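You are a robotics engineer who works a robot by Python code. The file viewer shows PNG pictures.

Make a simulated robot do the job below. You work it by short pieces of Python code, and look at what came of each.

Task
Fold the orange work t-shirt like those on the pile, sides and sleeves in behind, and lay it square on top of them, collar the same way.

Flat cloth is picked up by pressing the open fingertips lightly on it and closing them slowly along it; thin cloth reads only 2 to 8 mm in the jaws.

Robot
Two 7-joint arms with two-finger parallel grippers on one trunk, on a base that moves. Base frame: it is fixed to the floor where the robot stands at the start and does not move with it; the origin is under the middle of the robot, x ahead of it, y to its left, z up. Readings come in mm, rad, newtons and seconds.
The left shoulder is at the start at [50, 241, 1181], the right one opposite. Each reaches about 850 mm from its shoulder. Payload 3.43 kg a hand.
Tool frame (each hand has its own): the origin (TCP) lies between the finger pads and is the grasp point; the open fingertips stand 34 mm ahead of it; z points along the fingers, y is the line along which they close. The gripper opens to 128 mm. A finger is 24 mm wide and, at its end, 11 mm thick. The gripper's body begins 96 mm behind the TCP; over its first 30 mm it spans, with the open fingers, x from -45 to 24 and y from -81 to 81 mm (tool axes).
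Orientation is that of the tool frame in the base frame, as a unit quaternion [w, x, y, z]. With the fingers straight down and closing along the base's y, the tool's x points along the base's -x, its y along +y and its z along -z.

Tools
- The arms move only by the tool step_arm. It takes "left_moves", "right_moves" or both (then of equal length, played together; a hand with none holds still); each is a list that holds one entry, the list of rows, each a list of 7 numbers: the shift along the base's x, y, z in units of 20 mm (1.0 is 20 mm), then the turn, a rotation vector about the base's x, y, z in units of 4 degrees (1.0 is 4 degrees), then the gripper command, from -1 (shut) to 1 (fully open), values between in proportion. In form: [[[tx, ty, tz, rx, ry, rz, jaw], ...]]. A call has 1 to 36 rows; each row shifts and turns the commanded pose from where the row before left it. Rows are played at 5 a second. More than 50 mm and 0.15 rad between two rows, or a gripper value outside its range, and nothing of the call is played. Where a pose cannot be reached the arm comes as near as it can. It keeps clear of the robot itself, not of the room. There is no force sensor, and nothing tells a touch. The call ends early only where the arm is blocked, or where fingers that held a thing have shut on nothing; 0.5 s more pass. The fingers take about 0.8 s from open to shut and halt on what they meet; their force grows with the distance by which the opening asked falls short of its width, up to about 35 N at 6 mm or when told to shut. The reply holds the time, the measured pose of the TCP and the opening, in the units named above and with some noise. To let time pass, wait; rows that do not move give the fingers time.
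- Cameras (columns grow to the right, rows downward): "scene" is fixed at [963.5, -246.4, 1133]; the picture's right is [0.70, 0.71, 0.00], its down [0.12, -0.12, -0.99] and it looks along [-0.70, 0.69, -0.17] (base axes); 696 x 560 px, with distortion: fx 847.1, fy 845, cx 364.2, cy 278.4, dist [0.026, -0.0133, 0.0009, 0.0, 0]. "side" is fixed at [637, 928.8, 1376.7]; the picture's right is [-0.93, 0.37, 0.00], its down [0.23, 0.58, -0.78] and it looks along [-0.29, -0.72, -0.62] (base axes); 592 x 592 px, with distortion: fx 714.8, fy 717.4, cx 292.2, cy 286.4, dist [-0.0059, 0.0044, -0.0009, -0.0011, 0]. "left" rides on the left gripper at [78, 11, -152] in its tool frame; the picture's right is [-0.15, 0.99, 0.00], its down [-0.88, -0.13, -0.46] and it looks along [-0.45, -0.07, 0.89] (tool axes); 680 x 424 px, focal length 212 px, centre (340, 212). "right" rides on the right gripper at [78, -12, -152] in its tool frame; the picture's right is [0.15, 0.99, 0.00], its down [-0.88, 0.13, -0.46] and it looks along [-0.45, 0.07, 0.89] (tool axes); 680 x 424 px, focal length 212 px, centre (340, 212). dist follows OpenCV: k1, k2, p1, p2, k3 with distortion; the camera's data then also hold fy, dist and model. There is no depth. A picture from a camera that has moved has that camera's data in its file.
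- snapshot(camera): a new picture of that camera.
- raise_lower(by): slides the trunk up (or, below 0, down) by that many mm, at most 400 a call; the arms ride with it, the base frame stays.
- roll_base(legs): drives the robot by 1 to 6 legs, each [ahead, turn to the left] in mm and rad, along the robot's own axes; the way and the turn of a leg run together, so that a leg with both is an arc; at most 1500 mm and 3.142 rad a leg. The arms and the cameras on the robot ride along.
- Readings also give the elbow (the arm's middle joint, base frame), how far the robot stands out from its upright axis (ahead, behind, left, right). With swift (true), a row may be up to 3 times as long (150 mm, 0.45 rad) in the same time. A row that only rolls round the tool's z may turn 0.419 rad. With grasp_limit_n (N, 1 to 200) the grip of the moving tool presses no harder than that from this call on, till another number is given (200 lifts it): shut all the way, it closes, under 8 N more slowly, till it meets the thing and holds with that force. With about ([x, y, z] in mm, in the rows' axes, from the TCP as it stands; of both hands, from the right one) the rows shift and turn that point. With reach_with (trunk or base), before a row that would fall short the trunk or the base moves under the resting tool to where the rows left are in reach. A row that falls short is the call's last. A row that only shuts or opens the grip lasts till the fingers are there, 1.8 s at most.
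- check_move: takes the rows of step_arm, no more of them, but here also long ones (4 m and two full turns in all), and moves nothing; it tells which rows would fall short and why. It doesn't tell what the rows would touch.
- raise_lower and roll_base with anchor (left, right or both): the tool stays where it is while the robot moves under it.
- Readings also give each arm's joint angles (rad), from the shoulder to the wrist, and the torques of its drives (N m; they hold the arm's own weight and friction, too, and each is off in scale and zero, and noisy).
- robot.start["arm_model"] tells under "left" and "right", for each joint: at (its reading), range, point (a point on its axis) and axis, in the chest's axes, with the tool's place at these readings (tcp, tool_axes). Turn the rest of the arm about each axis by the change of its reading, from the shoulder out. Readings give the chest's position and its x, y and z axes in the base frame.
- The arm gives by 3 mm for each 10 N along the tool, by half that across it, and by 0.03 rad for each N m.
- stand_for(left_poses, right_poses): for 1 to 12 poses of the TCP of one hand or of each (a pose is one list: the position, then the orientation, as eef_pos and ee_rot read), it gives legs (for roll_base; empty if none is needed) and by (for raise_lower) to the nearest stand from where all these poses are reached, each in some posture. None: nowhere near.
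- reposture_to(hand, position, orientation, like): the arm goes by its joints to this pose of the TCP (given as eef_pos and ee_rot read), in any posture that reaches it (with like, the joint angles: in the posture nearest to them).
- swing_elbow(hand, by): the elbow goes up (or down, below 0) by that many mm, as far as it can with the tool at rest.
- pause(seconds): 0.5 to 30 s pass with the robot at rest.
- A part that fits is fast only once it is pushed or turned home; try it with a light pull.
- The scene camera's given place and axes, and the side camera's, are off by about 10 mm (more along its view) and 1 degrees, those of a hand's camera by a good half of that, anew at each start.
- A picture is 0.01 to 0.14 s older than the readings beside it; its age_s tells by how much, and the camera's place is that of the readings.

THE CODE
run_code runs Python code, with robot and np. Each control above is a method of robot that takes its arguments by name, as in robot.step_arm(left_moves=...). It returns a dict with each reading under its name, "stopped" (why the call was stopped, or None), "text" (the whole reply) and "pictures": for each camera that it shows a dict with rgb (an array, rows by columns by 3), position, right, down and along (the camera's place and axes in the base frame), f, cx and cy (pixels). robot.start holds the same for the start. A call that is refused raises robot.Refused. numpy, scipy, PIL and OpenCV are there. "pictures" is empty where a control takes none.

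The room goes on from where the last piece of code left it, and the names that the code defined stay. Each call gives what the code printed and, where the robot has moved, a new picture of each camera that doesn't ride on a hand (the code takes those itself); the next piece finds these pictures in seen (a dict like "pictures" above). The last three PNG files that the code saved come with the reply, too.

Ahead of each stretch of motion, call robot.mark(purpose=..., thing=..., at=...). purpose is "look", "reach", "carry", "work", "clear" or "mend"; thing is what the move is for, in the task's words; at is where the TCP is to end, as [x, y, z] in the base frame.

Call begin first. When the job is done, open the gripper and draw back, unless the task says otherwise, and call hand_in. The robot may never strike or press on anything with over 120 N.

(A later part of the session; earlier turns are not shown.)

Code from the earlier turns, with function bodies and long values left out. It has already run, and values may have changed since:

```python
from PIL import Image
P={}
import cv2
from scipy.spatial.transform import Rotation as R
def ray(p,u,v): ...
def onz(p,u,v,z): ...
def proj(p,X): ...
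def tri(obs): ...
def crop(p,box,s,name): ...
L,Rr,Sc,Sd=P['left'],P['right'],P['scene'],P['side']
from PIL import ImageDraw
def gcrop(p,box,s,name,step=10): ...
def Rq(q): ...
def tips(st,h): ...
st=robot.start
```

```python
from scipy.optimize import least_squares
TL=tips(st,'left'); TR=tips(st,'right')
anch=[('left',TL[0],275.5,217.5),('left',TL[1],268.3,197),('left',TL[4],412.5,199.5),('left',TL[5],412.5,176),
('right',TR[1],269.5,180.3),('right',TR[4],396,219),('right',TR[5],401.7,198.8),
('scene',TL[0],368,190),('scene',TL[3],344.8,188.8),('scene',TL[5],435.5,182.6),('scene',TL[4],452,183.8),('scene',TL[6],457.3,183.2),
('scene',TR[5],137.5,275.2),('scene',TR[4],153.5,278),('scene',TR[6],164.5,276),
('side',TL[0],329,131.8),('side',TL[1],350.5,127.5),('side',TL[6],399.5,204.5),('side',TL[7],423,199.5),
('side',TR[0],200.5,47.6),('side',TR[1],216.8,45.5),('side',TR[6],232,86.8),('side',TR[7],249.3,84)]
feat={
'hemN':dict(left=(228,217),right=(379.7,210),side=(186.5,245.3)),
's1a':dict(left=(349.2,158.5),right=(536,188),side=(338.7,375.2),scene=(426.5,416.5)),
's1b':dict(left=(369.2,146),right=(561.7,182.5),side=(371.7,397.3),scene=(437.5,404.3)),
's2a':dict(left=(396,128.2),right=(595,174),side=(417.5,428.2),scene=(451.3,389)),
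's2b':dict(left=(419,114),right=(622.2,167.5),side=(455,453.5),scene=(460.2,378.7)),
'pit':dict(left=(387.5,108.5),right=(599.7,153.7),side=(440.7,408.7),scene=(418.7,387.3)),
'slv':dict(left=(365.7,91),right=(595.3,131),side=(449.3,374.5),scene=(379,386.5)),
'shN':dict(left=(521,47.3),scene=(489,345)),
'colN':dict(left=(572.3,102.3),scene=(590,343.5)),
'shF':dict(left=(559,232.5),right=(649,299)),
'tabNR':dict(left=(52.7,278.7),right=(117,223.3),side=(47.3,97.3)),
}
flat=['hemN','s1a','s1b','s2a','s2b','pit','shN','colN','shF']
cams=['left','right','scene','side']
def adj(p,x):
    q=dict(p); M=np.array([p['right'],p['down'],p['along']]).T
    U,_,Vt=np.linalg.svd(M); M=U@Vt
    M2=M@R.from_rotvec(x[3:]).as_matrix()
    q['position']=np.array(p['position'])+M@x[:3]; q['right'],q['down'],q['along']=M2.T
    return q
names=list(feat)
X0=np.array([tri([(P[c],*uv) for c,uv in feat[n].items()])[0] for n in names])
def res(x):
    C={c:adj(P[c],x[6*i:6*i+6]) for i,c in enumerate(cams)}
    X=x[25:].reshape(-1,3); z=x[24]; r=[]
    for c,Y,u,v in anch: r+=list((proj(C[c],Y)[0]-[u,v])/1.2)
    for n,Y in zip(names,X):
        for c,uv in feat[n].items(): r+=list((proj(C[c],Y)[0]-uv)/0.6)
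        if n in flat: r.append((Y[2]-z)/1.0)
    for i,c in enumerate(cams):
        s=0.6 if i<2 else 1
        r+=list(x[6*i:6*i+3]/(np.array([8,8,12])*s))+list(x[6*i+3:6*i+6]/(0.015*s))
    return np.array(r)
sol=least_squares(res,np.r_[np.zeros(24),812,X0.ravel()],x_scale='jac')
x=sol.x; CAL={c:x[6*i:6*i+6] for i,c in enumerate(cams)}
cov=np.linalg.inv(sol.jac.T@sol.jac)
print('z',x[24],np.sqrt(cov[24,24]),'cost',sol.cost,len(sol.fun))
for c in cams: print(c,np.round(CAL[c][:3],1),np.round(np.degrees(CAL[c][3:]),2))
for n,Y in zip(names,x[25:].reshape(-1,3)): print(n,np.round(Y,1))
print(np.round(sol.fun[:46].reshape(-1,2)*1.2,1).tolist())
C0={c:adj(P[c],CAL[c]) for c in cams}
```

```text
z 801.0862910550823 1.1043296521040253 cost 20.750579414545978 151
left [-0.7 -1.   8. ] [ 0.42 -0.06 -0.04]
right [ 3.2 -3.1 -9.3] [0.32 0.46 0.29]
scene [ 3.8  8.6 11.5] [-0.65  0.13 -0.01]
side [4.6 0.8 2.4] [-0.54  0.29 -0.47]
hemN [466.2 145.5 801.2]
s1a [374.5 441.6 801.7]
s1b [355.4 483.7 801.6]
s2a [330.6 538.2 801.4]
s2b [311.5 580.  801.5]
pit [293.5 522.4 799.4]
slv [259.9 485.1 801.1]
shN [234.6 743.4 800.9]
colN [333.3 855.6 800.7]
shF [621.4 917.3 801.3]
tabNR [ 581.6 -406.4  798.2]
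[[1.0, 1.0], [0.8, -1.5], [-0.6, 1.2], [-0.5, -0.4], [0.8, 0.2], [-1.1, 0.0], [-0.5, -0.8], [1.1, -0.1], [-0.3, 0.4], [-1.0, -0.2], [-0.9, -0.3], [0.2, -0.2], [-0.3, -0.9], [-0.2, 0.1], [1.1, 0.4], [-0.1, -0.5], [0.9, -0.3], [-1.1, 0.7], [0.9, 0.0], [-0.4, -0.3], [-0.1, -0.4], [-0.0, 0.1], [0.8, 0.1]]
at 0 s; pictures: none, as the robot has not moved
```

```python
ZT=799.
e1=onz(C0['left'],52.7,278.7,ZT); e2=onz(C0['left'],402,0,ZT); e3=onz(C0['scene'],421.5,313,ZT); e4=onz(C0['side'],567,391,ZT);e5=onz(C0['side'],47.3,97.3,ZT)
f1=onz(C0['left'],644.7,244,ZT); f2=onz(C0['left'],645,0,ZT); f3=onz(C0['right'],520,350,ZT);f4=onz(C0['right'],679,326,ZT)
print(e1,e2,e3,e4,e5,f1,f2,f3,f4)
for a,b in[(e1,e2),(e1,e3),(e5,e4),(f3,f4),(f2,f1)]: print(np.degrees(np.arctan2(*(b-a)[1::-1])))
TH=np.radians(23.7)
EU=np.array([np.cos(TH),np.sin(TH),0]); EV=np.array([-np.sin(TH),np.cos(TH),0])
def T2B(u,v,z): return u*EU+v*EV+np.array([0,0,z])
def B2T(X): X=np.array(X); return np.array([X@EU,X@EV,X[...,2]]).T
def ortho(p,z,box=(250,1200,-700,900),s=1.0,name=None,marks=()):
    # picture: up = +u (away from the robot), left = +v
    u0,u1,v0,v1=box
    us=np.arange(u1,u0,-1/s); vs=np.arange(v1,v0,-1/s)
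    U,V=np.meshgrid(us,vs,indexing='ij')
    X=U[...,None]*EU+V[...,None]*EV+np.array([0,0,z])
    uv=proj(p,X.reshape(-1,3)).reshape(U.shape+(2,)).astype(np.float32)
    im=cv2.remap(np.ascontiguousarray(p['rgb']),uv[...,0],uv[...,1],cv2.INTER_CUBIC)
    im=Image.fromarray(im); d=ImageDraw.Draw(im)
    for u in range((u0+49)//50*50,u1,50):
        for v in range((v0+49)//50*50,v1,50):
            x,y=(v1-v)*s,(u1-u)*s; r=2 if (u%100==0 and v%100==0) else 1
            d.ellipse([x-r,y-r,x+r,y+r],fill=(0,255,0))
        d.text((2,(u1-u)*s-5),str(u),fill=(0,255,255))
    for v in range((v0+49)//50*50,v1,50): d.text(((v1-v)*s-8,2),str(v),fill=(0,255,255))
    for u,v in marks:
        x,y=(v1-v)*s,(u1-u)*s; d.line([(x-6,y),(x+6,y)],fill=(0,0,255)); d.line([(x,y-6),(x,y+6)],fill=(0,0,255))
    if name: im.save(name)
    return im
for c,n in[('left','a'),('right','b'),('side','c')]: ortho(C0[c],800,name=n+'.png')
for n,Y in zip(names,x[25:].reshape(-1,3)): print(n,np.round(B2T(Y),1))
print(B2T(np.array([e1,e2,e3,e4,e5,f1,f2,f3,f4])))
```

```text
[ 581.2316298  -405.10118189  799.        ] [147.33092803 551.93817027 799.        ] [ 19.98800107 837.12997625 799.        ] [151.78092834 551.57036557 799.        ] [ 581.72671361 -405.12958044  799.        ] [ 690.26596139 1140.12026975  799.        ] [201.75246113 918.9417301  799.        ] [885.10340615 698.98394138 799.        ] [ 710.13482066 1100.92526239  799.        ]
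114.38849967218368
114.31359008395795
114.19939120539401
113.52391521329955
24.359034671283762
hemN [485.3 -54.2 801.2]
s1a [520.5 253.8 801.7]
s1b [519.8 300.1 801.6]
s2a [519.  359.9 801.4]
s2b [518.4 405.9 801.5]
pit [478.7 360.4 799.4]
slv [433.  339.7 801.1]
shN [513.6 586.5 800.9]
colN [649.1 649.4 800.7]
shF [937.7 590.2 801.3]
tabNR [ 369.2 -605.9  798.2]
[[ 369.38254209 -604.56076009  799.        ]
 [ 356.75574003  446.1697974   799.        ]
 [ 354.78479762  758.49447242  799.        ]
 [ 360.68260057  444.04434467  799.        ]
 [ 369.82445708 -604.78576142  799.        ]
 [1090.31952785  766.51461444  799.        ]
 [ 554.10376706  760.34661452  799.        ]
 [1091.41112141  284.26810226  799.        ]
 [1092.75835299  722.63896854  799.        ]]
at 0 s; pictures: a.png, b.png, c.png
```

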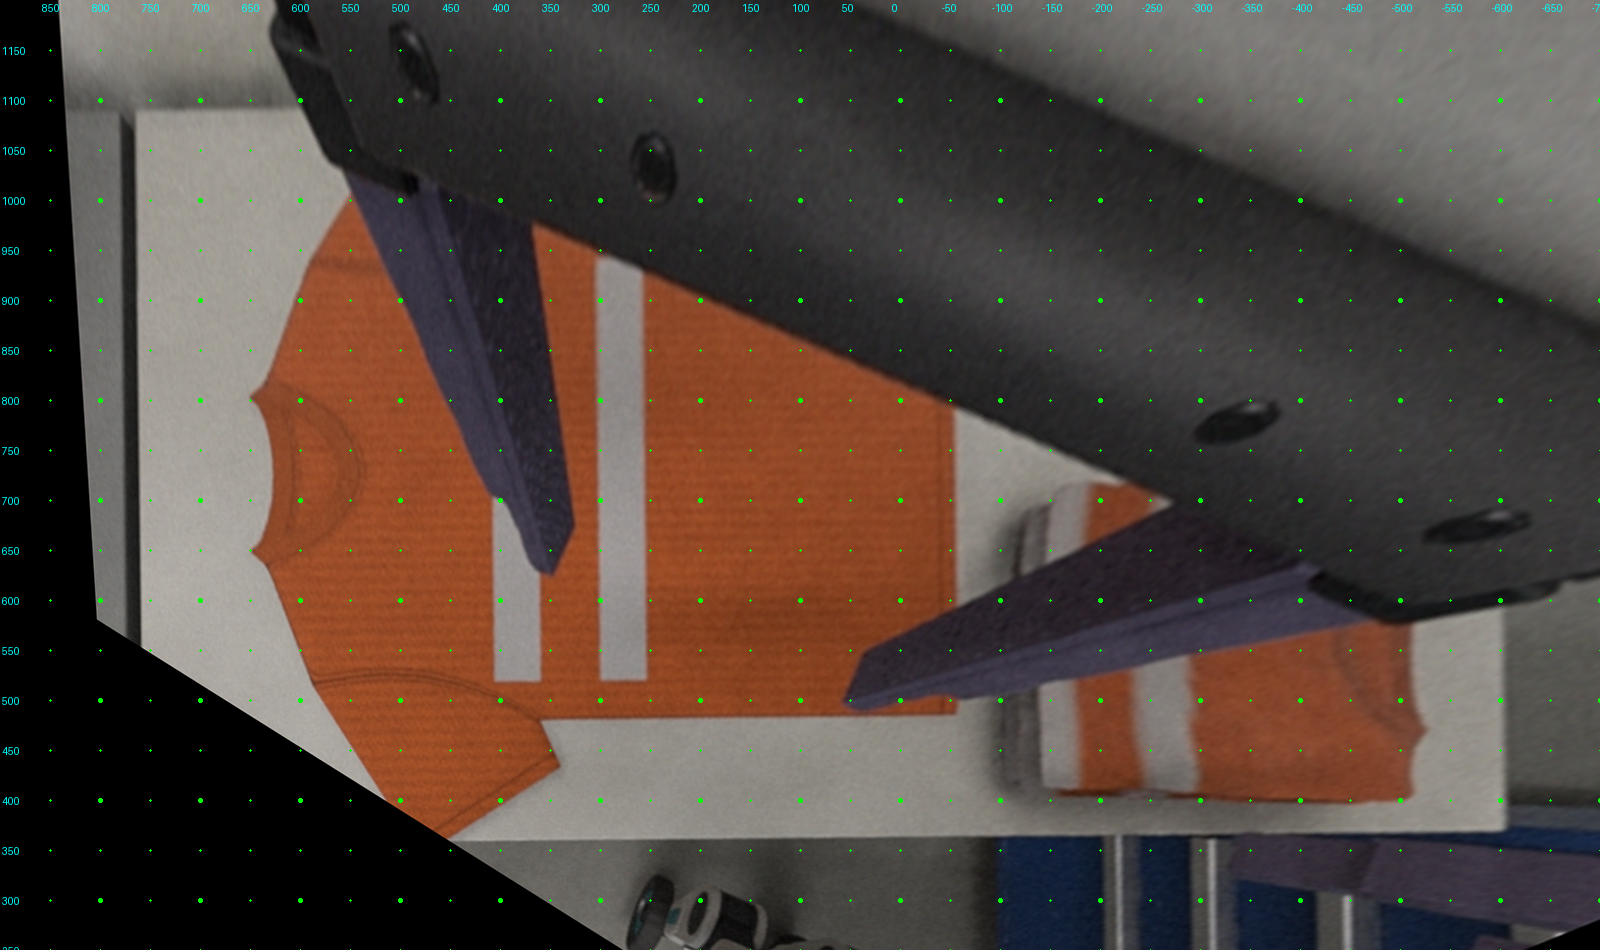

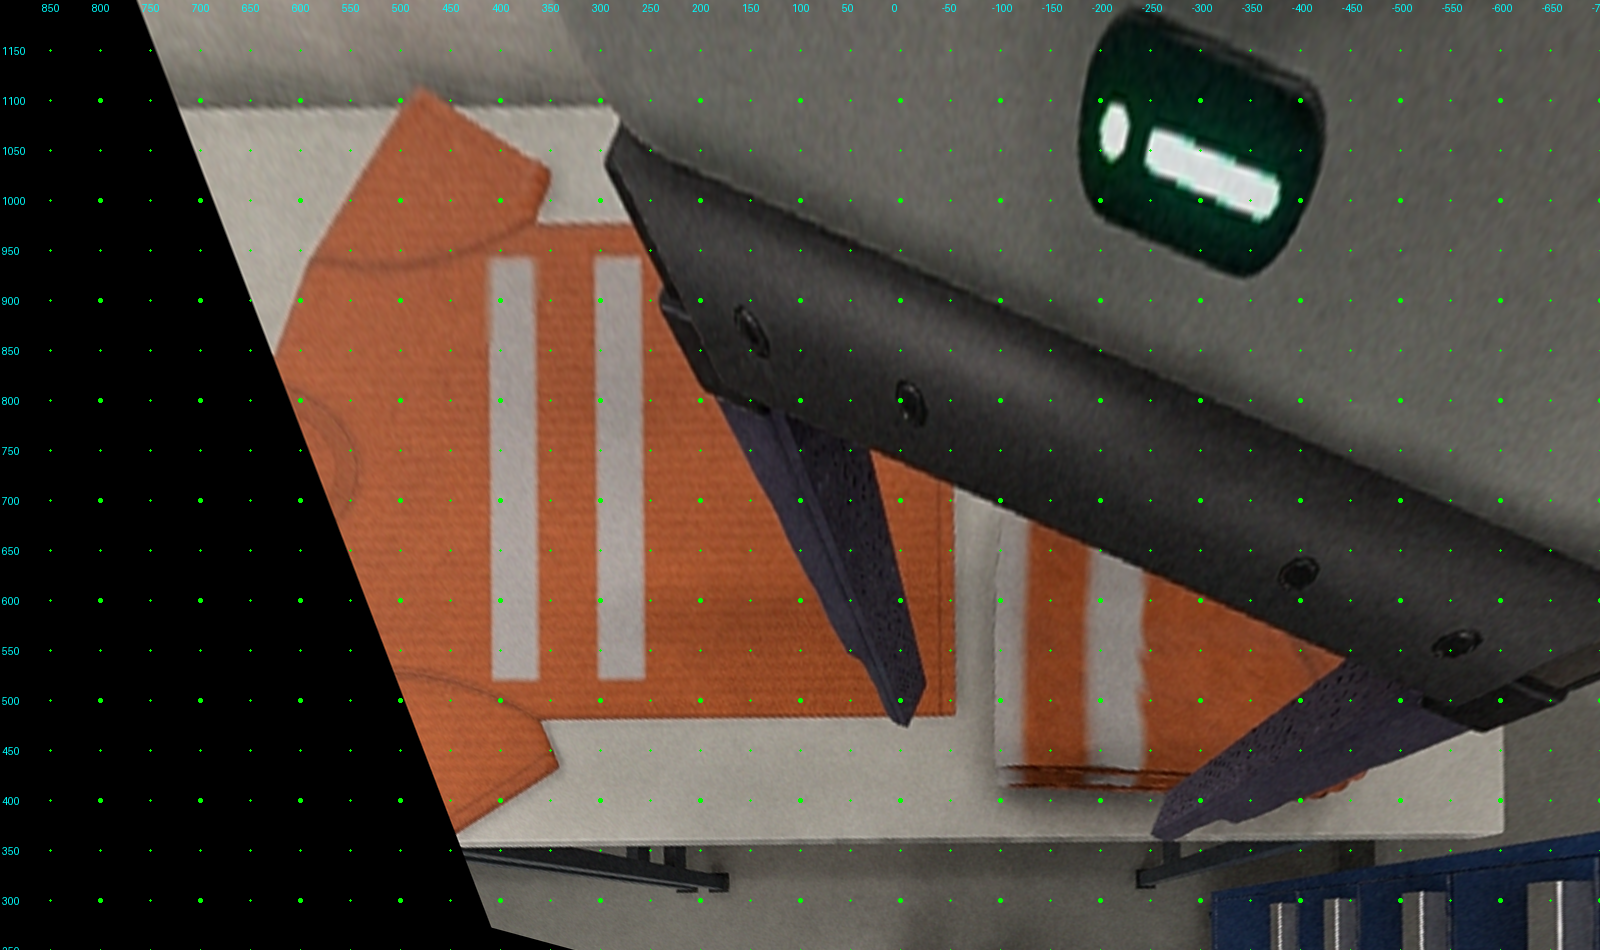

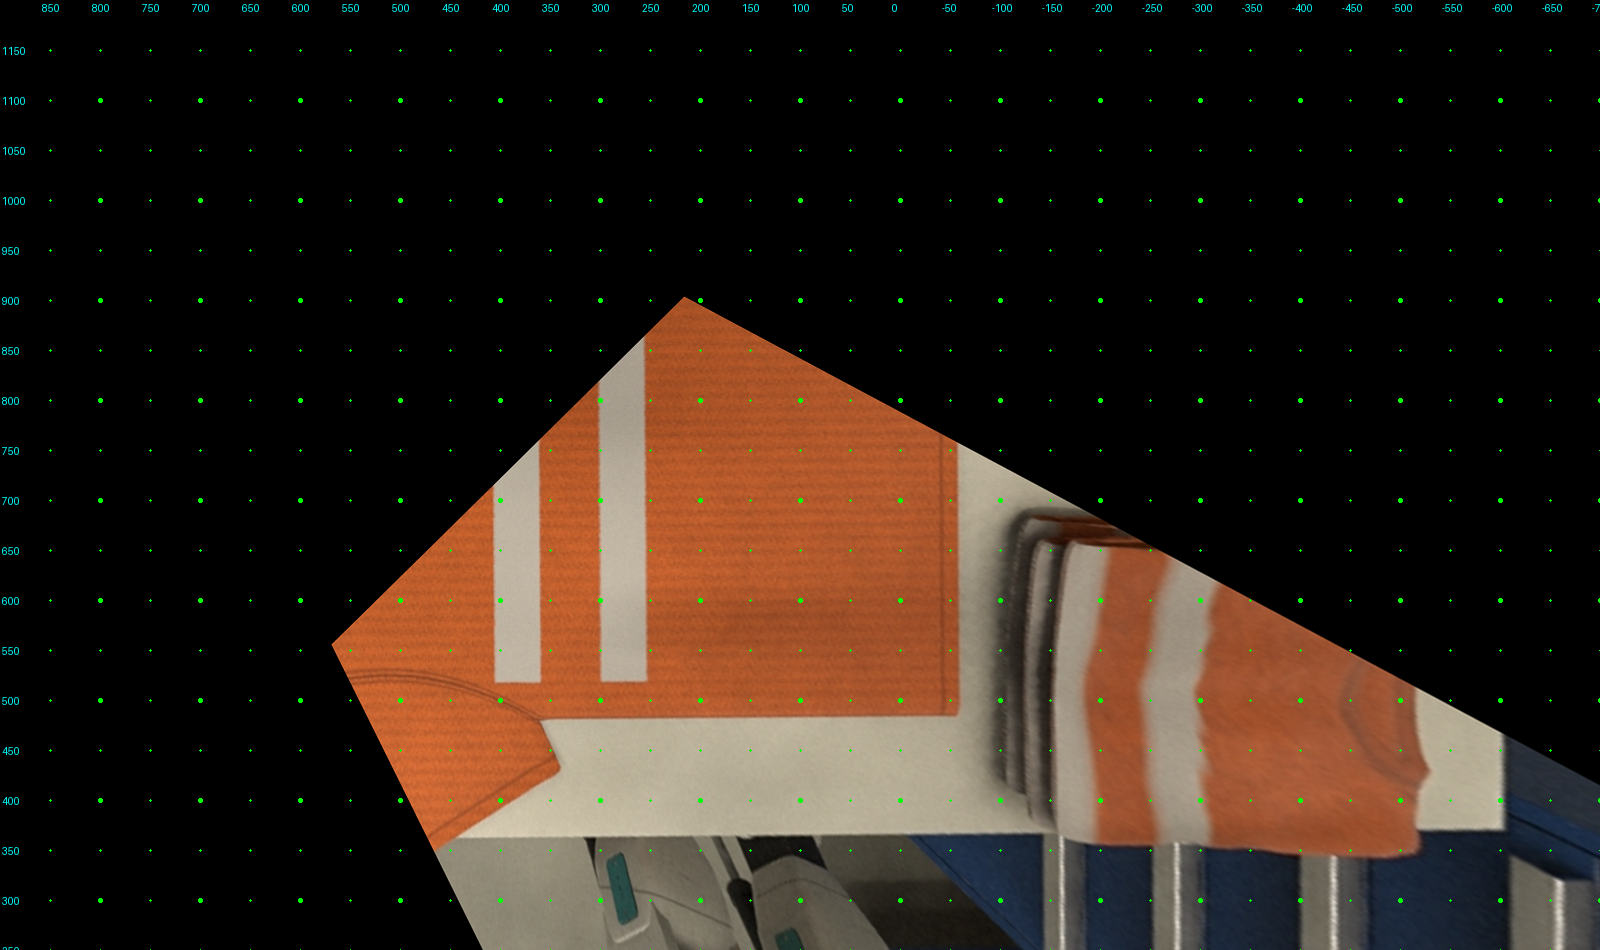

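```python
TH=np.radians(24.35)
EU=np.array([np.cos(TH),np.sin(TH),0]); EV=np.array([-np.sin(TH),np.cos(TH),0])
for n,Y in zip(names,x[25:].reshape(-1,3)): print(n,np.round(B2T(Y),1))
print(B2T(np.array([e1,e2,e3,e4,e5,f1,f2,f3,f4])).round())
for n,o in dict(nf=dict(side=(203.5,183),left=(177,211.5),right=(353,192.3),scene=(150,487)),ns=dict(side=(84,108),left=(84,272),right=(189,231)),ff=dict(side=(25,263),left=(259,294)),col=dict(side=(41,120.5),left=(104,290))).items():
    X,r=tri([(C0[c],*uv) for c,uv in o.items()]); print(n,B2T(X).round(1),r)
ims=[ortho(C0[c],853,box=(330,780,-560,-40),s=1.4) for c in cams]
W,H=ims[0].size; im=Image.new('RGB',(2*W,2*H))
for i,m in enumerate(ims): im.paste(m,(i%2*W,i//2*H))
im.save('a.png')
ortho(C0['right'],801,box=(300,1150,-150,800),s=1.3,name='b.png')
ortho(C0['left'],801,box=(300,1150,-150,800),s=1.3,name='c.png')
```

```text
hemN [484.7 -59.7 801.2]
s1a [523.3 247.9 801.7]
s1b [523.2 294.2 801.6]
s2a [523.1 354.  801.4]
s2b [523.  400.  801.5]
pit [482.7 354.9 799.4]
slv [436.8 334.8 801.1]
shN [520.2 580.6 800.9]
colN [656.4 642.  800.7]
shF [944.3 579.5 801.3]
tabNR [ 362.3 -610.   798.2]
[[ 363. -609.  799.]
 [ 362.  442.  799.]
 [ 363.  754.  799.]
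 [ 366.  440.  799.]
 [ 363. -609.  799.]
 [1099.  754.  799.]
 [ 563.  754.  799.]
 [1095.  272.  799.]
 [1101.  710.  799.]]
nf [ 412.2 -102.4  849. ] [array([0.2, 0.6]), array([-1.9, -0.2]), array([-0.1,  0.1]), array([3.3, 0.7])]
ns [ 400.  -417.2  853.2] [array([-0.4,  0.4]), array([-1.2,  0.6]), array([ 0.8, -0.7])]
ff [ 681.2 -121.3  846. ] [array([-0.3, -0.3]), array([ 0.1, -0.2])]
col [ 460.  -453.7  840. ] [array([-0. , -0.1]), array([ 0.1, -0. ])]
at 0 s; pictures: a.png, b.png, c.png
```

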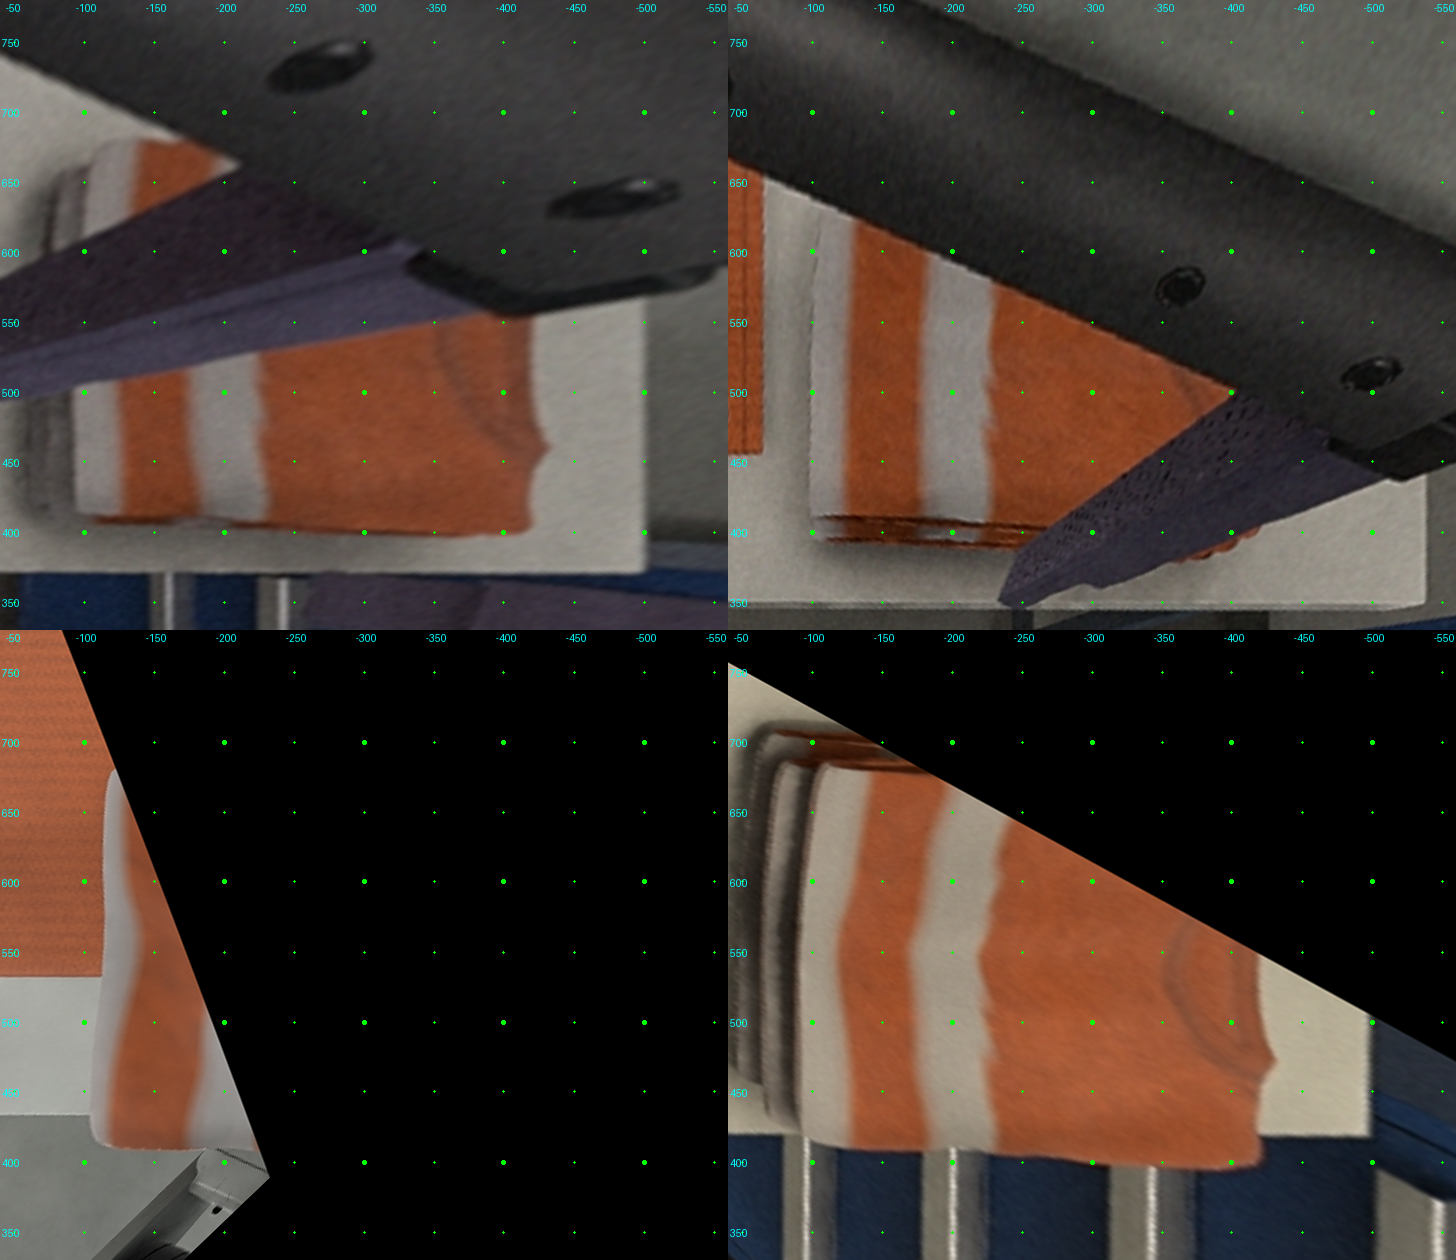

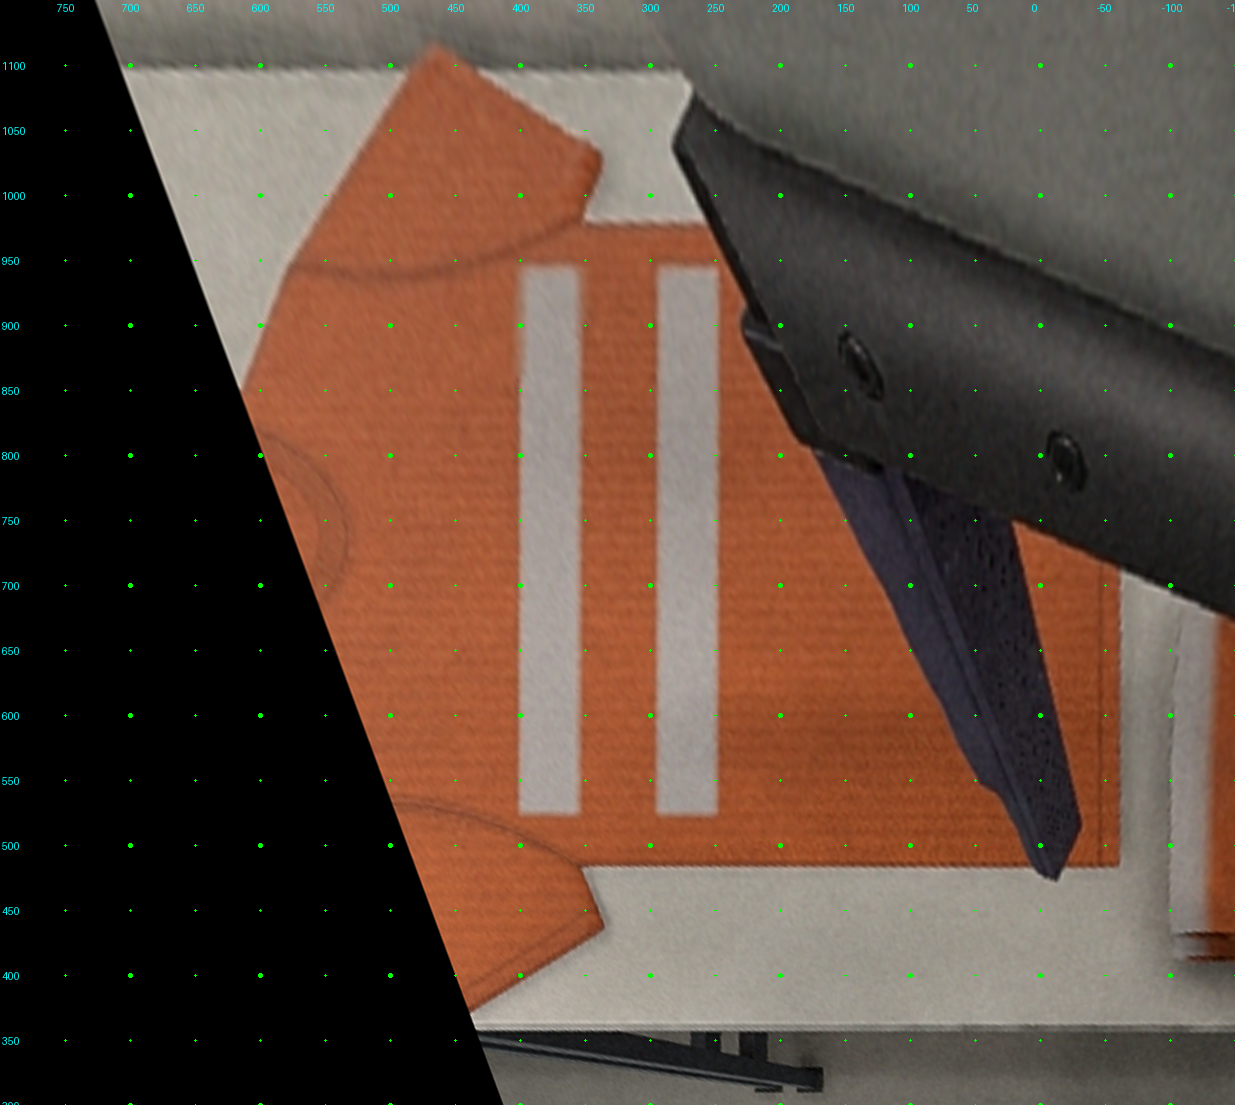

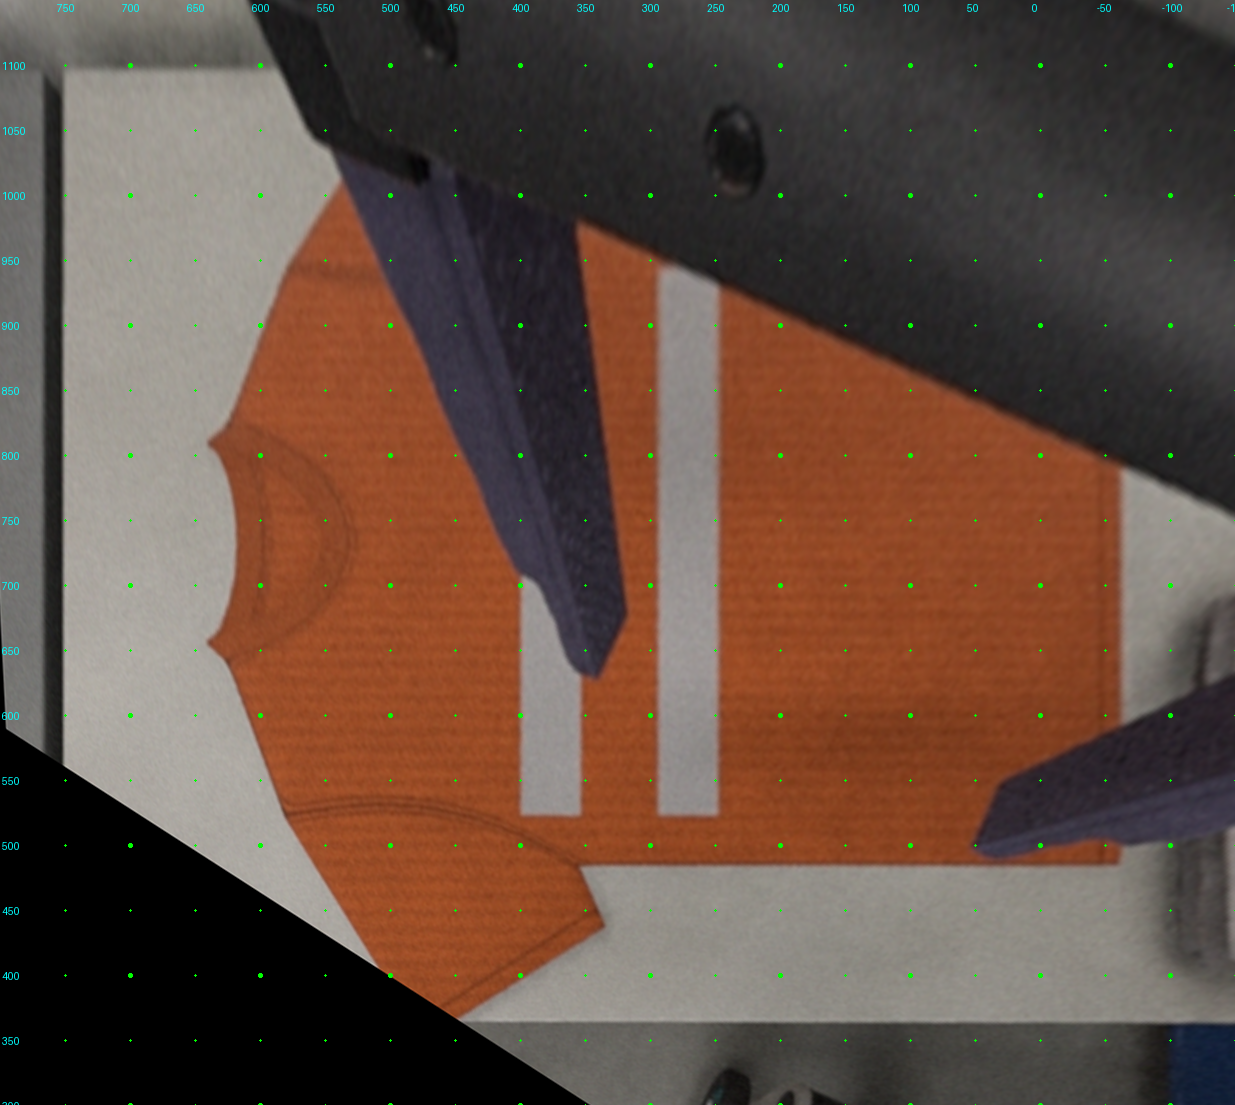

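```python
for n,uv,z in [('footL',(499,86),25),('footL2',(521,75),25),('footR',(266,157),25),('cab corner floor',(224,160),0),('cab floor2',(153,22),0)]:
    print(n,B2T(onz(C0['right'],*uv,z)).round())
print('cab L', B2T(onz(C0['left'],95,104,0)).round(), B2T(onz(C0['left'],67,83,60)).round())
print('wheel',onz(C0['left'],278,64,60).round(),onz(C0['left'],265,3,120).round())
Image.fromarray(Rr['rgb'][:230]).resize((1700,575),Image.BICUBIC).point(lambda v:min(255,int(255*(v/255)**0.6))).save('a.png')
Image.fromarray(L['rgb'][:230,:420]).resize((1260,690),Image.BICUBIC).point(lambda v:min(255,int(255*(v/255)**0.6))).save('b.png')
im=Image.fromarray(Sd['rgb']).resize((1184,1184),Image.BICUBIC); d=ImageDraw.Draw(im)
for z,col in[(400,'red'),(600,'yellow'),(800,'lime'),(1000,'cyan')]:
    pts=proj(C0['side'],[[150,-150,z],[150,150,z],[-150,150,z],[-150,-150,z],[150,-150,z]])*2
    d.line([tuple(p) for p in pts],fill=col)
im.save('c.png')
print(tri([(C0['left'],170,70),(C0['right'],312,28)]))
print(tri([(C0['left'],252,55),(C0['right'],400,45)]))
```

```text
footL [406. 670.  25.]
footL2 [388. 767.  25.]
footR [ 410. -541.   25.]
cab corner floor [ 364. -784.    0.]
cab floor2 [-254. -775.    0.]
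cab L [-265. -786.    0.] [-353. -759.   60.]
wheel [ 66. 178.  60.] [-124.  196.  120.]
(array([107.66027797, -66.84286139, 456.03215151]), [array([1. , 1.8]), array([ 0.1, -2.3])])
(array([101.52585437, 186.24553586, 426.89347694]), [array([0.6, 1.7]), array([ 0.4, -1.9])])
at 0 s; pictures: a.png, b.png, c.png
```

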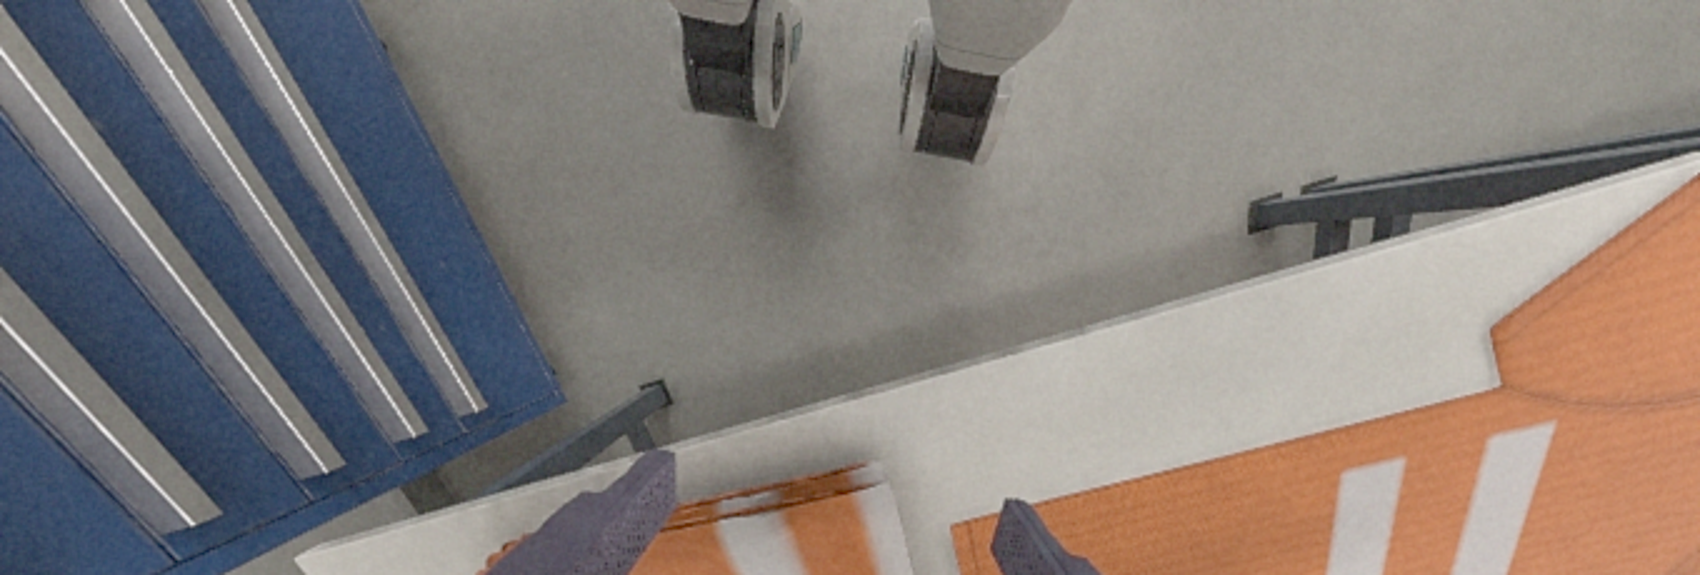

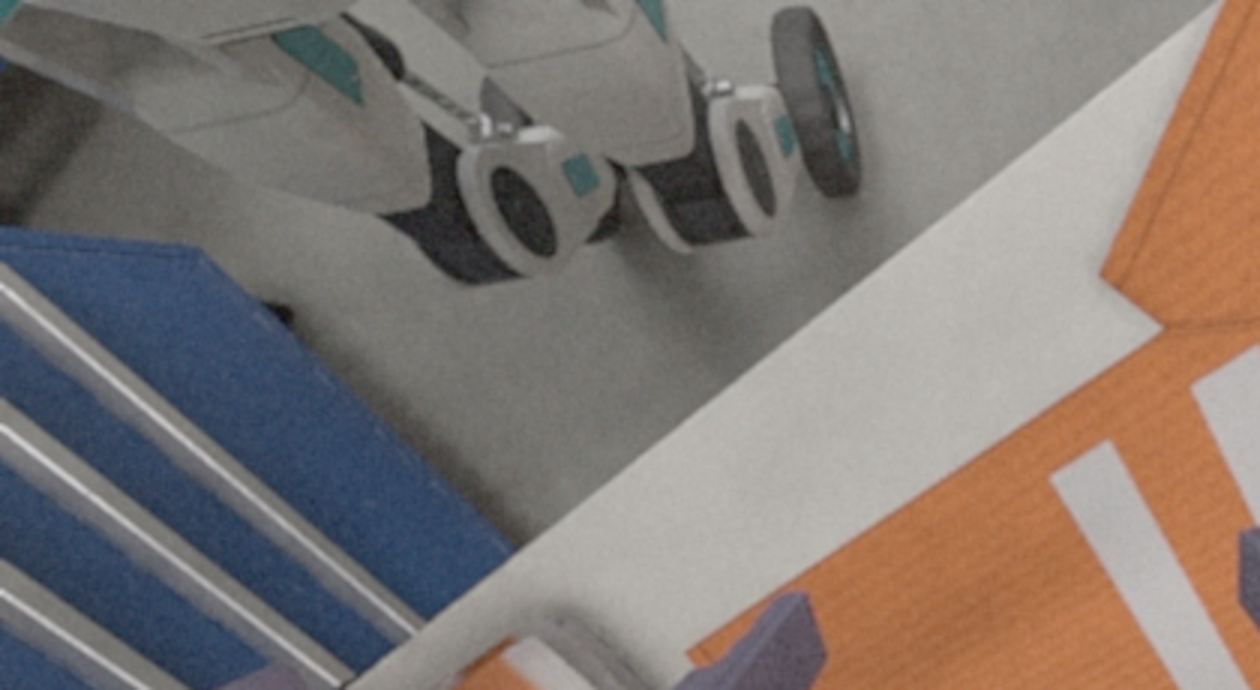

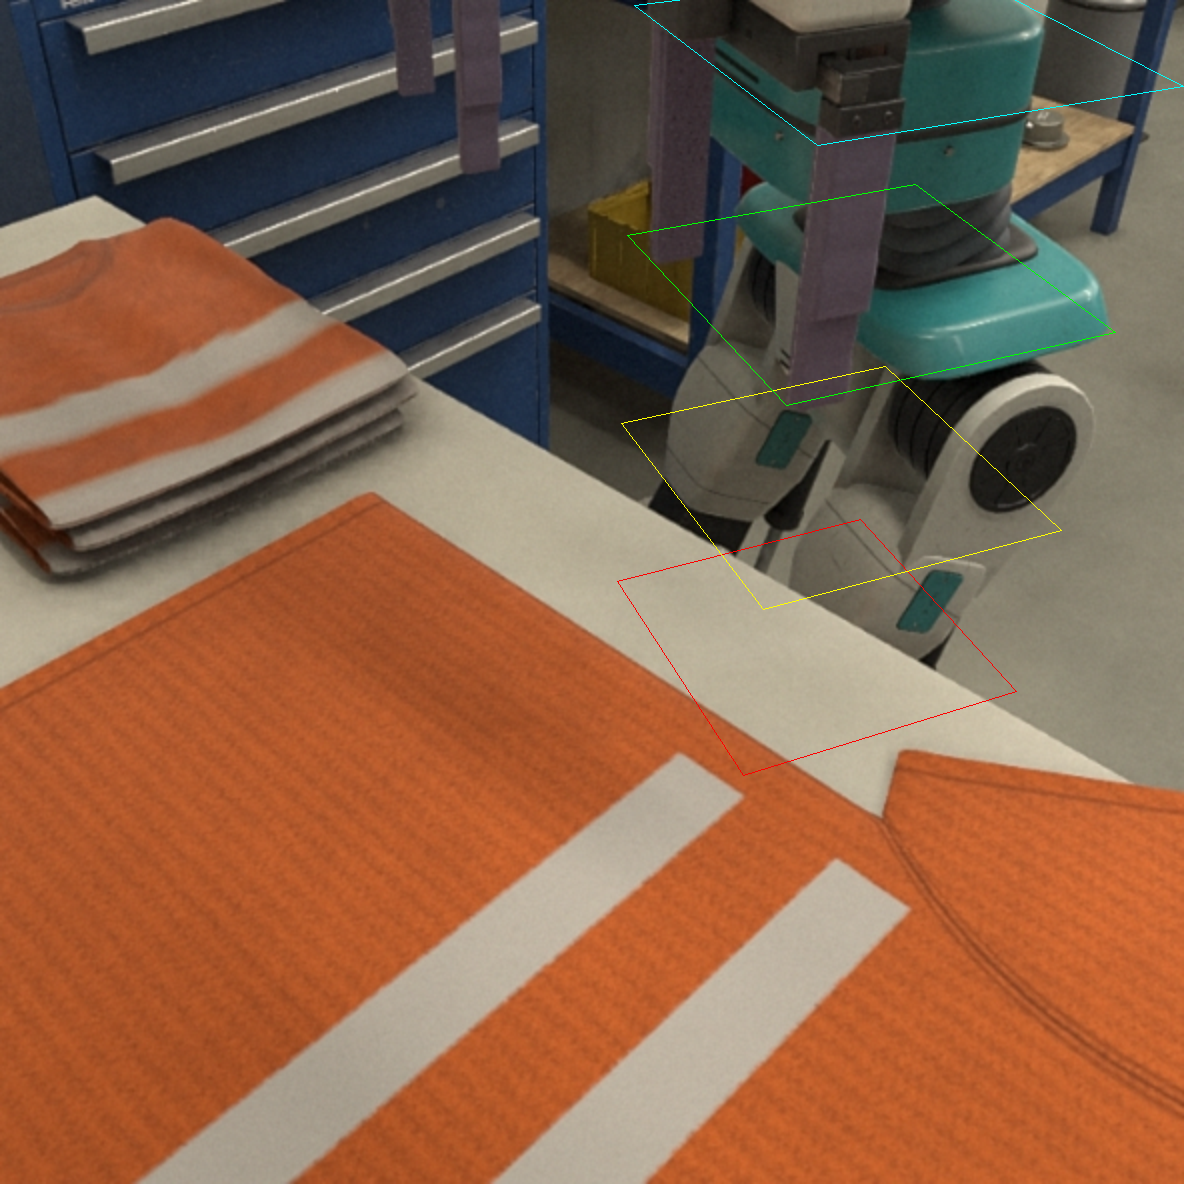

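```python
AM=robot.start['arm_model']
def rodr(a,t):
    K=np.array([[0,-a[2],a[1]],[a[2],0,-a[0]],[-a[1],a[0],0]]); return np.eye(3)+np.sin(t)*K+(1-np.cos(t))*K@K
MOD={}
for h in AM:
    m=AM[h]; ax=np.array(m['axis']); ax/=np.linalg.norm(ax,axis=1)[:,None]
    MOD[h]=dict(at=np.array(m['at']),rng=np.array(m['range']),pt=np.array(m['point']),ax=ax,tcp=np.array(m['tcp']),Rt=np.array(m['tool_axes']).T)
def fk(h,q):
    m=MOD[h]; Rm=np.eye(3); t=np.zeros(3); pts=[];axs=[]
    for i in range(7):
        p=Rm@m['pt'][i]+t; a=Rm@m['ax'][i]; pts.append(p); axs.append(a)
        Ri=rodr(a,q[i]-m['at'][i]); Rm=Ri@Rm; t=Ri@(t-p)+p
    return Rm@m['tcp']+t,Rm@m['Rt'],np.array(pts),np.array(axs)
def ik(h,q,p,Rd,it=30,cent=0.05):
    m=MOD[h]; lo,hi=m['rng'].T; mid=(lo+hi)/2; hw=(hi-lo)/2; q=np.array(q,float)
    for k in range(it):
        x,Rm,pts,axs=fk(h,q)
        e=np.r_[(p-x)/300,R.from_matrix(Rd@Rm.T).as_rotvec()]
        J=np.vstack([np.cross(axs,x-pts).T/300,axs.T])
        Jp=J.T@np.linalg.inv(J@J.T+1e-4*np.eye(6))
        s=(q-mid)/hw
        dq=Jp@e+(np.eye(7)-Jp@J)@(-cent*s**5*(k<it-8))
        dq*=min(1,0.3/(np.abs(dq).max()+1e-9))
        q=np.clip(q+dq,lo+0.02,hi-0.02)
    x,Rm,pts,axs=fk(h,q)
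    return q,np.linalg.norm(p-x),np.linalg.norm(R.from_matrix(Rd@Rm.T).as_rotvec()),pts
Rz=lambda a:rodr([0,0,1],np.radians(a))
RT=Rz(np.degrees(TH))
def ori(xdeg,tilt=0,tdir=0):
    # table axes: fingers down, tool x toward angle xdeg; then fingers leaned by tilt toward the angle tdir
    a=np.radians(xdeg); X=np.array([np.cos(a),np.sin(a),0]); Z=np.array([0,0,-1.]); M=np.array([X,np.cross(Z,X),Z]).T
    d=np.radians(tdir); ax=np.array([np.sin(d),-np.cos(d),0])
    return rodr(ax,np.radians(tilt))@M
print(ori(0,30,0)[:,2])
def simulate(h,q,keys,n=6,verbose=True):
    # keys: (tip uvz, R in table axes, stand(u,v,heading,chest z))
    out=[];prev=None
    for tip,Rd,S in keys:
        steps=[(np.array(tip,float),Rd,np.array(S,float))]
        if prev is not None:
            rv=R.from_matrix(Rd@prev[1].T).as_rotvec()
            steps=[(prev[0]+(np.array(tip)-prev[0])*s,R.from_rotvec(rv*s).as_matrix()@prev[1],prev[2]+(np.array(S)-prev[2])*s) for s in np.arange(1,n+1)/n]
        worst=0
        for t,Rm,Ss in steps:
            Rb=Rz(Ss[2]); o=np.array([Ss[0],Ss[1],Ss[3]])
            q,ep,er,pts=ik(h,q,Rb.T@(t-34*Rm[:,2]-o),Rb.T@Rm,it=20)
            worst=max(worst,ep+er*300)
        prev=steps[-1]
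        if verbose: print(h,np.round(tip).tolist(),'err %.0f'%worst,np.round(q,2).tolist(),'elb',(Rb@pts[3]+o).round().tolist(),'wr',(Rb@pts[5]+o).round().tolist())
        out.append((q,worst))
    return out
def plan(S1,S2):
    K={}
    for h,v,xd in[('left',588,90),('right',-42,270)]:
        m=MOD[h]; Rb=Rz(S1[2])
        k=[(Rb@(m['tcp']+[0,0,-34])+[S1[0],S1[1],S1[3]],Rb@m['Rt'],S1)]
        k+=[((594,v,799),ori(xd),S1),((720,v,1075),ori(xd,20,0),S1),((465,v,812),ori(xd,25,0),S1),((600,v,870),ori(xd),S1),((720,v,799),ori(xd),S1),((450,v,1075),ori(xd),S1),((700,v,808),ori(xd,8,180),S1)]
        K[h]=k
    for h,u,xd in[('left',464,180),('right',700,360)]:
        k=K[h]; k+=[((u,272,900),ori(xd),S1),((u,272,800),ori(xd),S1),((u,272,1225),ori(xd,10,90),S1)]
        r=u-582
        for a in (45,90,135,180):
            s=a/180; c=np.array([582+(545-582)*s,272+(-430-272)*s,1225]); S=np.array(S1)+(np.array(S2)-S1)*min(1,1.5*s)
            k.append((c+Rz(-a)@[r,0,0],Rz(-a)@ori(xd,10+35*s,90),S))
        k.append((np.array([545,-125,865])+Rz(180)@[r,0,0],Rz(180)@ori(xd,20,90),S2))
    for h in K: simulate(h,MOD[h]['at'],K[h])
plan((140,250,0,1181),(110,0,-45,1200))
```

```text
[ 0.5        0.        -0.8660254]
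left [491.0, 677.0, 1056.0] err 0 [0.03, 2.01, 0.14, 1.92, 2.04, -1.58, 0.38] elb [206.0, 771.0, 1315.0] wr [491.0, 677.0, 1326.0]
left [594, 588, 799] err 0 [-1.11, 2.34, 0.51, 1.71, 1.86, -0.85, -0.94] elb [398.0, 707.0, 1264.0] wr [594.0, 588.0, 1069.0]
left [720, 588, 1075] err 0 [-0.72, 2.34, 0.76, 1.51, 1.97, -1.18, -1.08] elb [350.0, 704.0, 1341.0] wr [628.0, 588.0, 1329.0]
left [465, 588, 812] err 19 [-0.74, 1.08, 0.29, 2.49, 0.67, -1.25, -0.83] elb [109.0, 767.0, 1064.0] wr [354.0, 593.0, 1052.0]
left [600, 588, 870] err 0 [0.89, 0.95, -0.78, 1.74, 1.23, -1.82, -0.98] elb [347.0, 736.0, 1072.0] wr [600.0, 588.0, 1140.0]
left [720, 588, 799] err 0 [1.17, 0.65, -1.17, 1.03, 1.23, -1.53, -1.25] elb [430.0, 665.0, 1088.0] wr [720.0, 588.0, 1069.0]
left [450, 588, 1075] err 15 [1.82, 1.35, -1.22, 2.16, 1.97, -1.99, -0.65] elb [273.0, 789.0, 1209.0] wr [450.0, 588.0, 1345.0]
left [700, 588, 808] err 0 [1.4, 0.62, -1.61, 0.91, 1.58, -1.51, -1.28] elb [450.0, 654.0, 1134.0] wr [737.0, 588.0, 1075.0]
left [464, 272, 900] err 0 [1.57, 0.33, -1.61, 2.05, 1.55, -1.54, 1.72] elb [490.0, 571.0, 1181.0] wr [464.0, 272.0, 1170.0]
left [464, 272, 800] err 0 [1.42, 0.3, -1.8, 1.98, 1.33, -1.38, 1.72] elb [488.0, 565.0, 1131.0] wr [464.0, 272.0, 1070.0]
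left [464, 272, 1225] err 0 [2.37, 0.12, -1.51, 1.4, 2.32, -1.99, 1.4] elb [405.0, 507.0, 1405.0] wr [464.0, 225.0, 1491.0]
left [489.0, 180.0, 1225.0] err 0 [2.49, 0.38, -1.63, 1.72, 2.24, -1.96, 0.83] elb [446.0, 413.0, 1423.0] wr [428.0, 119.0, 1481.0]
left [564.0, 39.0, 1225.0] err 0 [2.53, 0.74, -1.68, 2.0, 1.96, -1.89, 0.2] elb [519.0, 320.0, 1392.0] wr [439.0, 39.0, 1464.0]
left [638.0, -171.0, 1225.0] err 0 [2.29, 0.99, -1.58, 1.96, 1.64, -1.61, -0.6] elb [591.0, 210.0, 1323.0] wr [525.0, -58.0, 1443.0]
left [663.0, -430.0, 1225.0] err 0 [1.86, 0.45, -1.34, 1.0, 1.75, -1.24, -1.75] elb [592.0, 23.0, 1287.0] wr [663.0, -239.0, 1416.0]
left [663.0, -125.0, 865.0] err 0 [1.3, 1.24, -1.51, 1.87, 1.49, -1.06, -1.74] elb [600.0, 257.0, 1170.0] wr [663.0, -33.0, 1119.0]
right [510.0, 292.0, 1003.0] err 0 [1.75, 0.11, -1.46, 1.68, -1.39, 1.68, -1.56] elb [495.0, -6.0, 1237.0] wr [510.0, 292.0, 1273.0]
right [594, -42, 799] err 275 [1.61, 0.94, -1.99, 1.75, -1.62, 1.19, -2.98] elb [388.0, -230.0, 1181.0] wr [594.0, -42.0, 1069.0]
right [720, -42, 1075] err 316 [1.94, 0.87, -1.64, 1.55, -1.56, 1.52, -2.98] elb [392.0, -215.0, 1258.0] wr [628.0, -42.0, 1329.0]
right [465, -42, 812] err 277 [1.91, 1.46, -2.55, 2.49, -2.64, 1.07, -2.98] elb [240.0, -298.0, 1181.0] wr [374.0, -60.0, 1056.0]
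right [600, -42, 870] err 283 [1.82, 0.95, -2.02, 1.78, -1.48, 1.3, -2.98] elb [382.0, -233.0, 1220.0] wr [600.0, -42.0, 1140.0]
right [720, -42, 799] err 379 [1.44, 0.62, -1.72, 1.08, -1.56, 1.32, -2.98] elb [451.0, -155.0, 1143.0] wr [720.0, -42.0, 1069.0]
right [450, -42, 1075] err 334 [1.4, 1.07, -0.71, 2.15, -1.14, 1.99, -2.98] elb [350.0, -257.0, 1168.0] wr [463.0, -46.0, 1350.0]
right [700, -42, 808] err 400 [1.38, 0.56, -1.56, 0.96, -1.6, 1.53, -2.98] elb [458.0, -139.0, 1129.0] wr [737.0, -42.0, 1076.0]
right [700, 272, 900] err 721 [1.56, -0.04, -1.6, 0.87, -1.56, 1.54, -2.98] elb [499.0, 42.0, 1177.0] wr [699.0, 267.0, 1169.0]
right [700, 272, 800] err 735 [1.42, -0.11, -1.72, 0.73, -1.58, 1.37, -2.98] elb [492.0, 63.0, 1131.0] wr [700.0, 272.0, 1071.0]
right [700, 272, 1225] err 852 [2.11, -0.34, -1.21, 0.05, -1.54, 1.98, -2.98] elb [432.0, 129.0, 1334.0] wr [677.0, 226.0, 1480.0]
right [656.0, 13.0, 1225.0] err 773 [1.93, 0.05, -1.06, 0.87, -1.56, 1.87, -2.98] elb [382.0, -171.0, 1305.0] wr [594.0, -49.0, 1480.0]
right [564.0, -197.0, 1225.0] err 519 [1.95, 0.21, -1.19, 1.39, -1.57, 1.7, -2.98] elb [235.0, -361.0, 1315.0] wr [439.0, -197.0, 1464.0]
right [471.0, -338.0, 1225.0] err 283 [2.21, 0.18, -1.49, 1.6, -1.56, 1.65, -2.98] elb [124.0, -405.0, 1386.0] wr [358.0, -225.0, 1443.0]
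right [427.0, -430.0, 1225.0] err 62 [2.36, -0.01, -1.88, 1.34, -1.46, 1.82, -2.8] elb [147.0, -348.0, 1416.0] wr [427.0, -239.0, 1416.0]
right [427.0, -125.0, 865.0] err 67 [1.55, -0.38, -1.82, 1.42, -1.71, 1.64, -2.03] elb [267.0, -310.0, 1189.0] wr [439.0, -73.0, 1118.0]
at 0 s; pictures: none, as the robot has not moved
```

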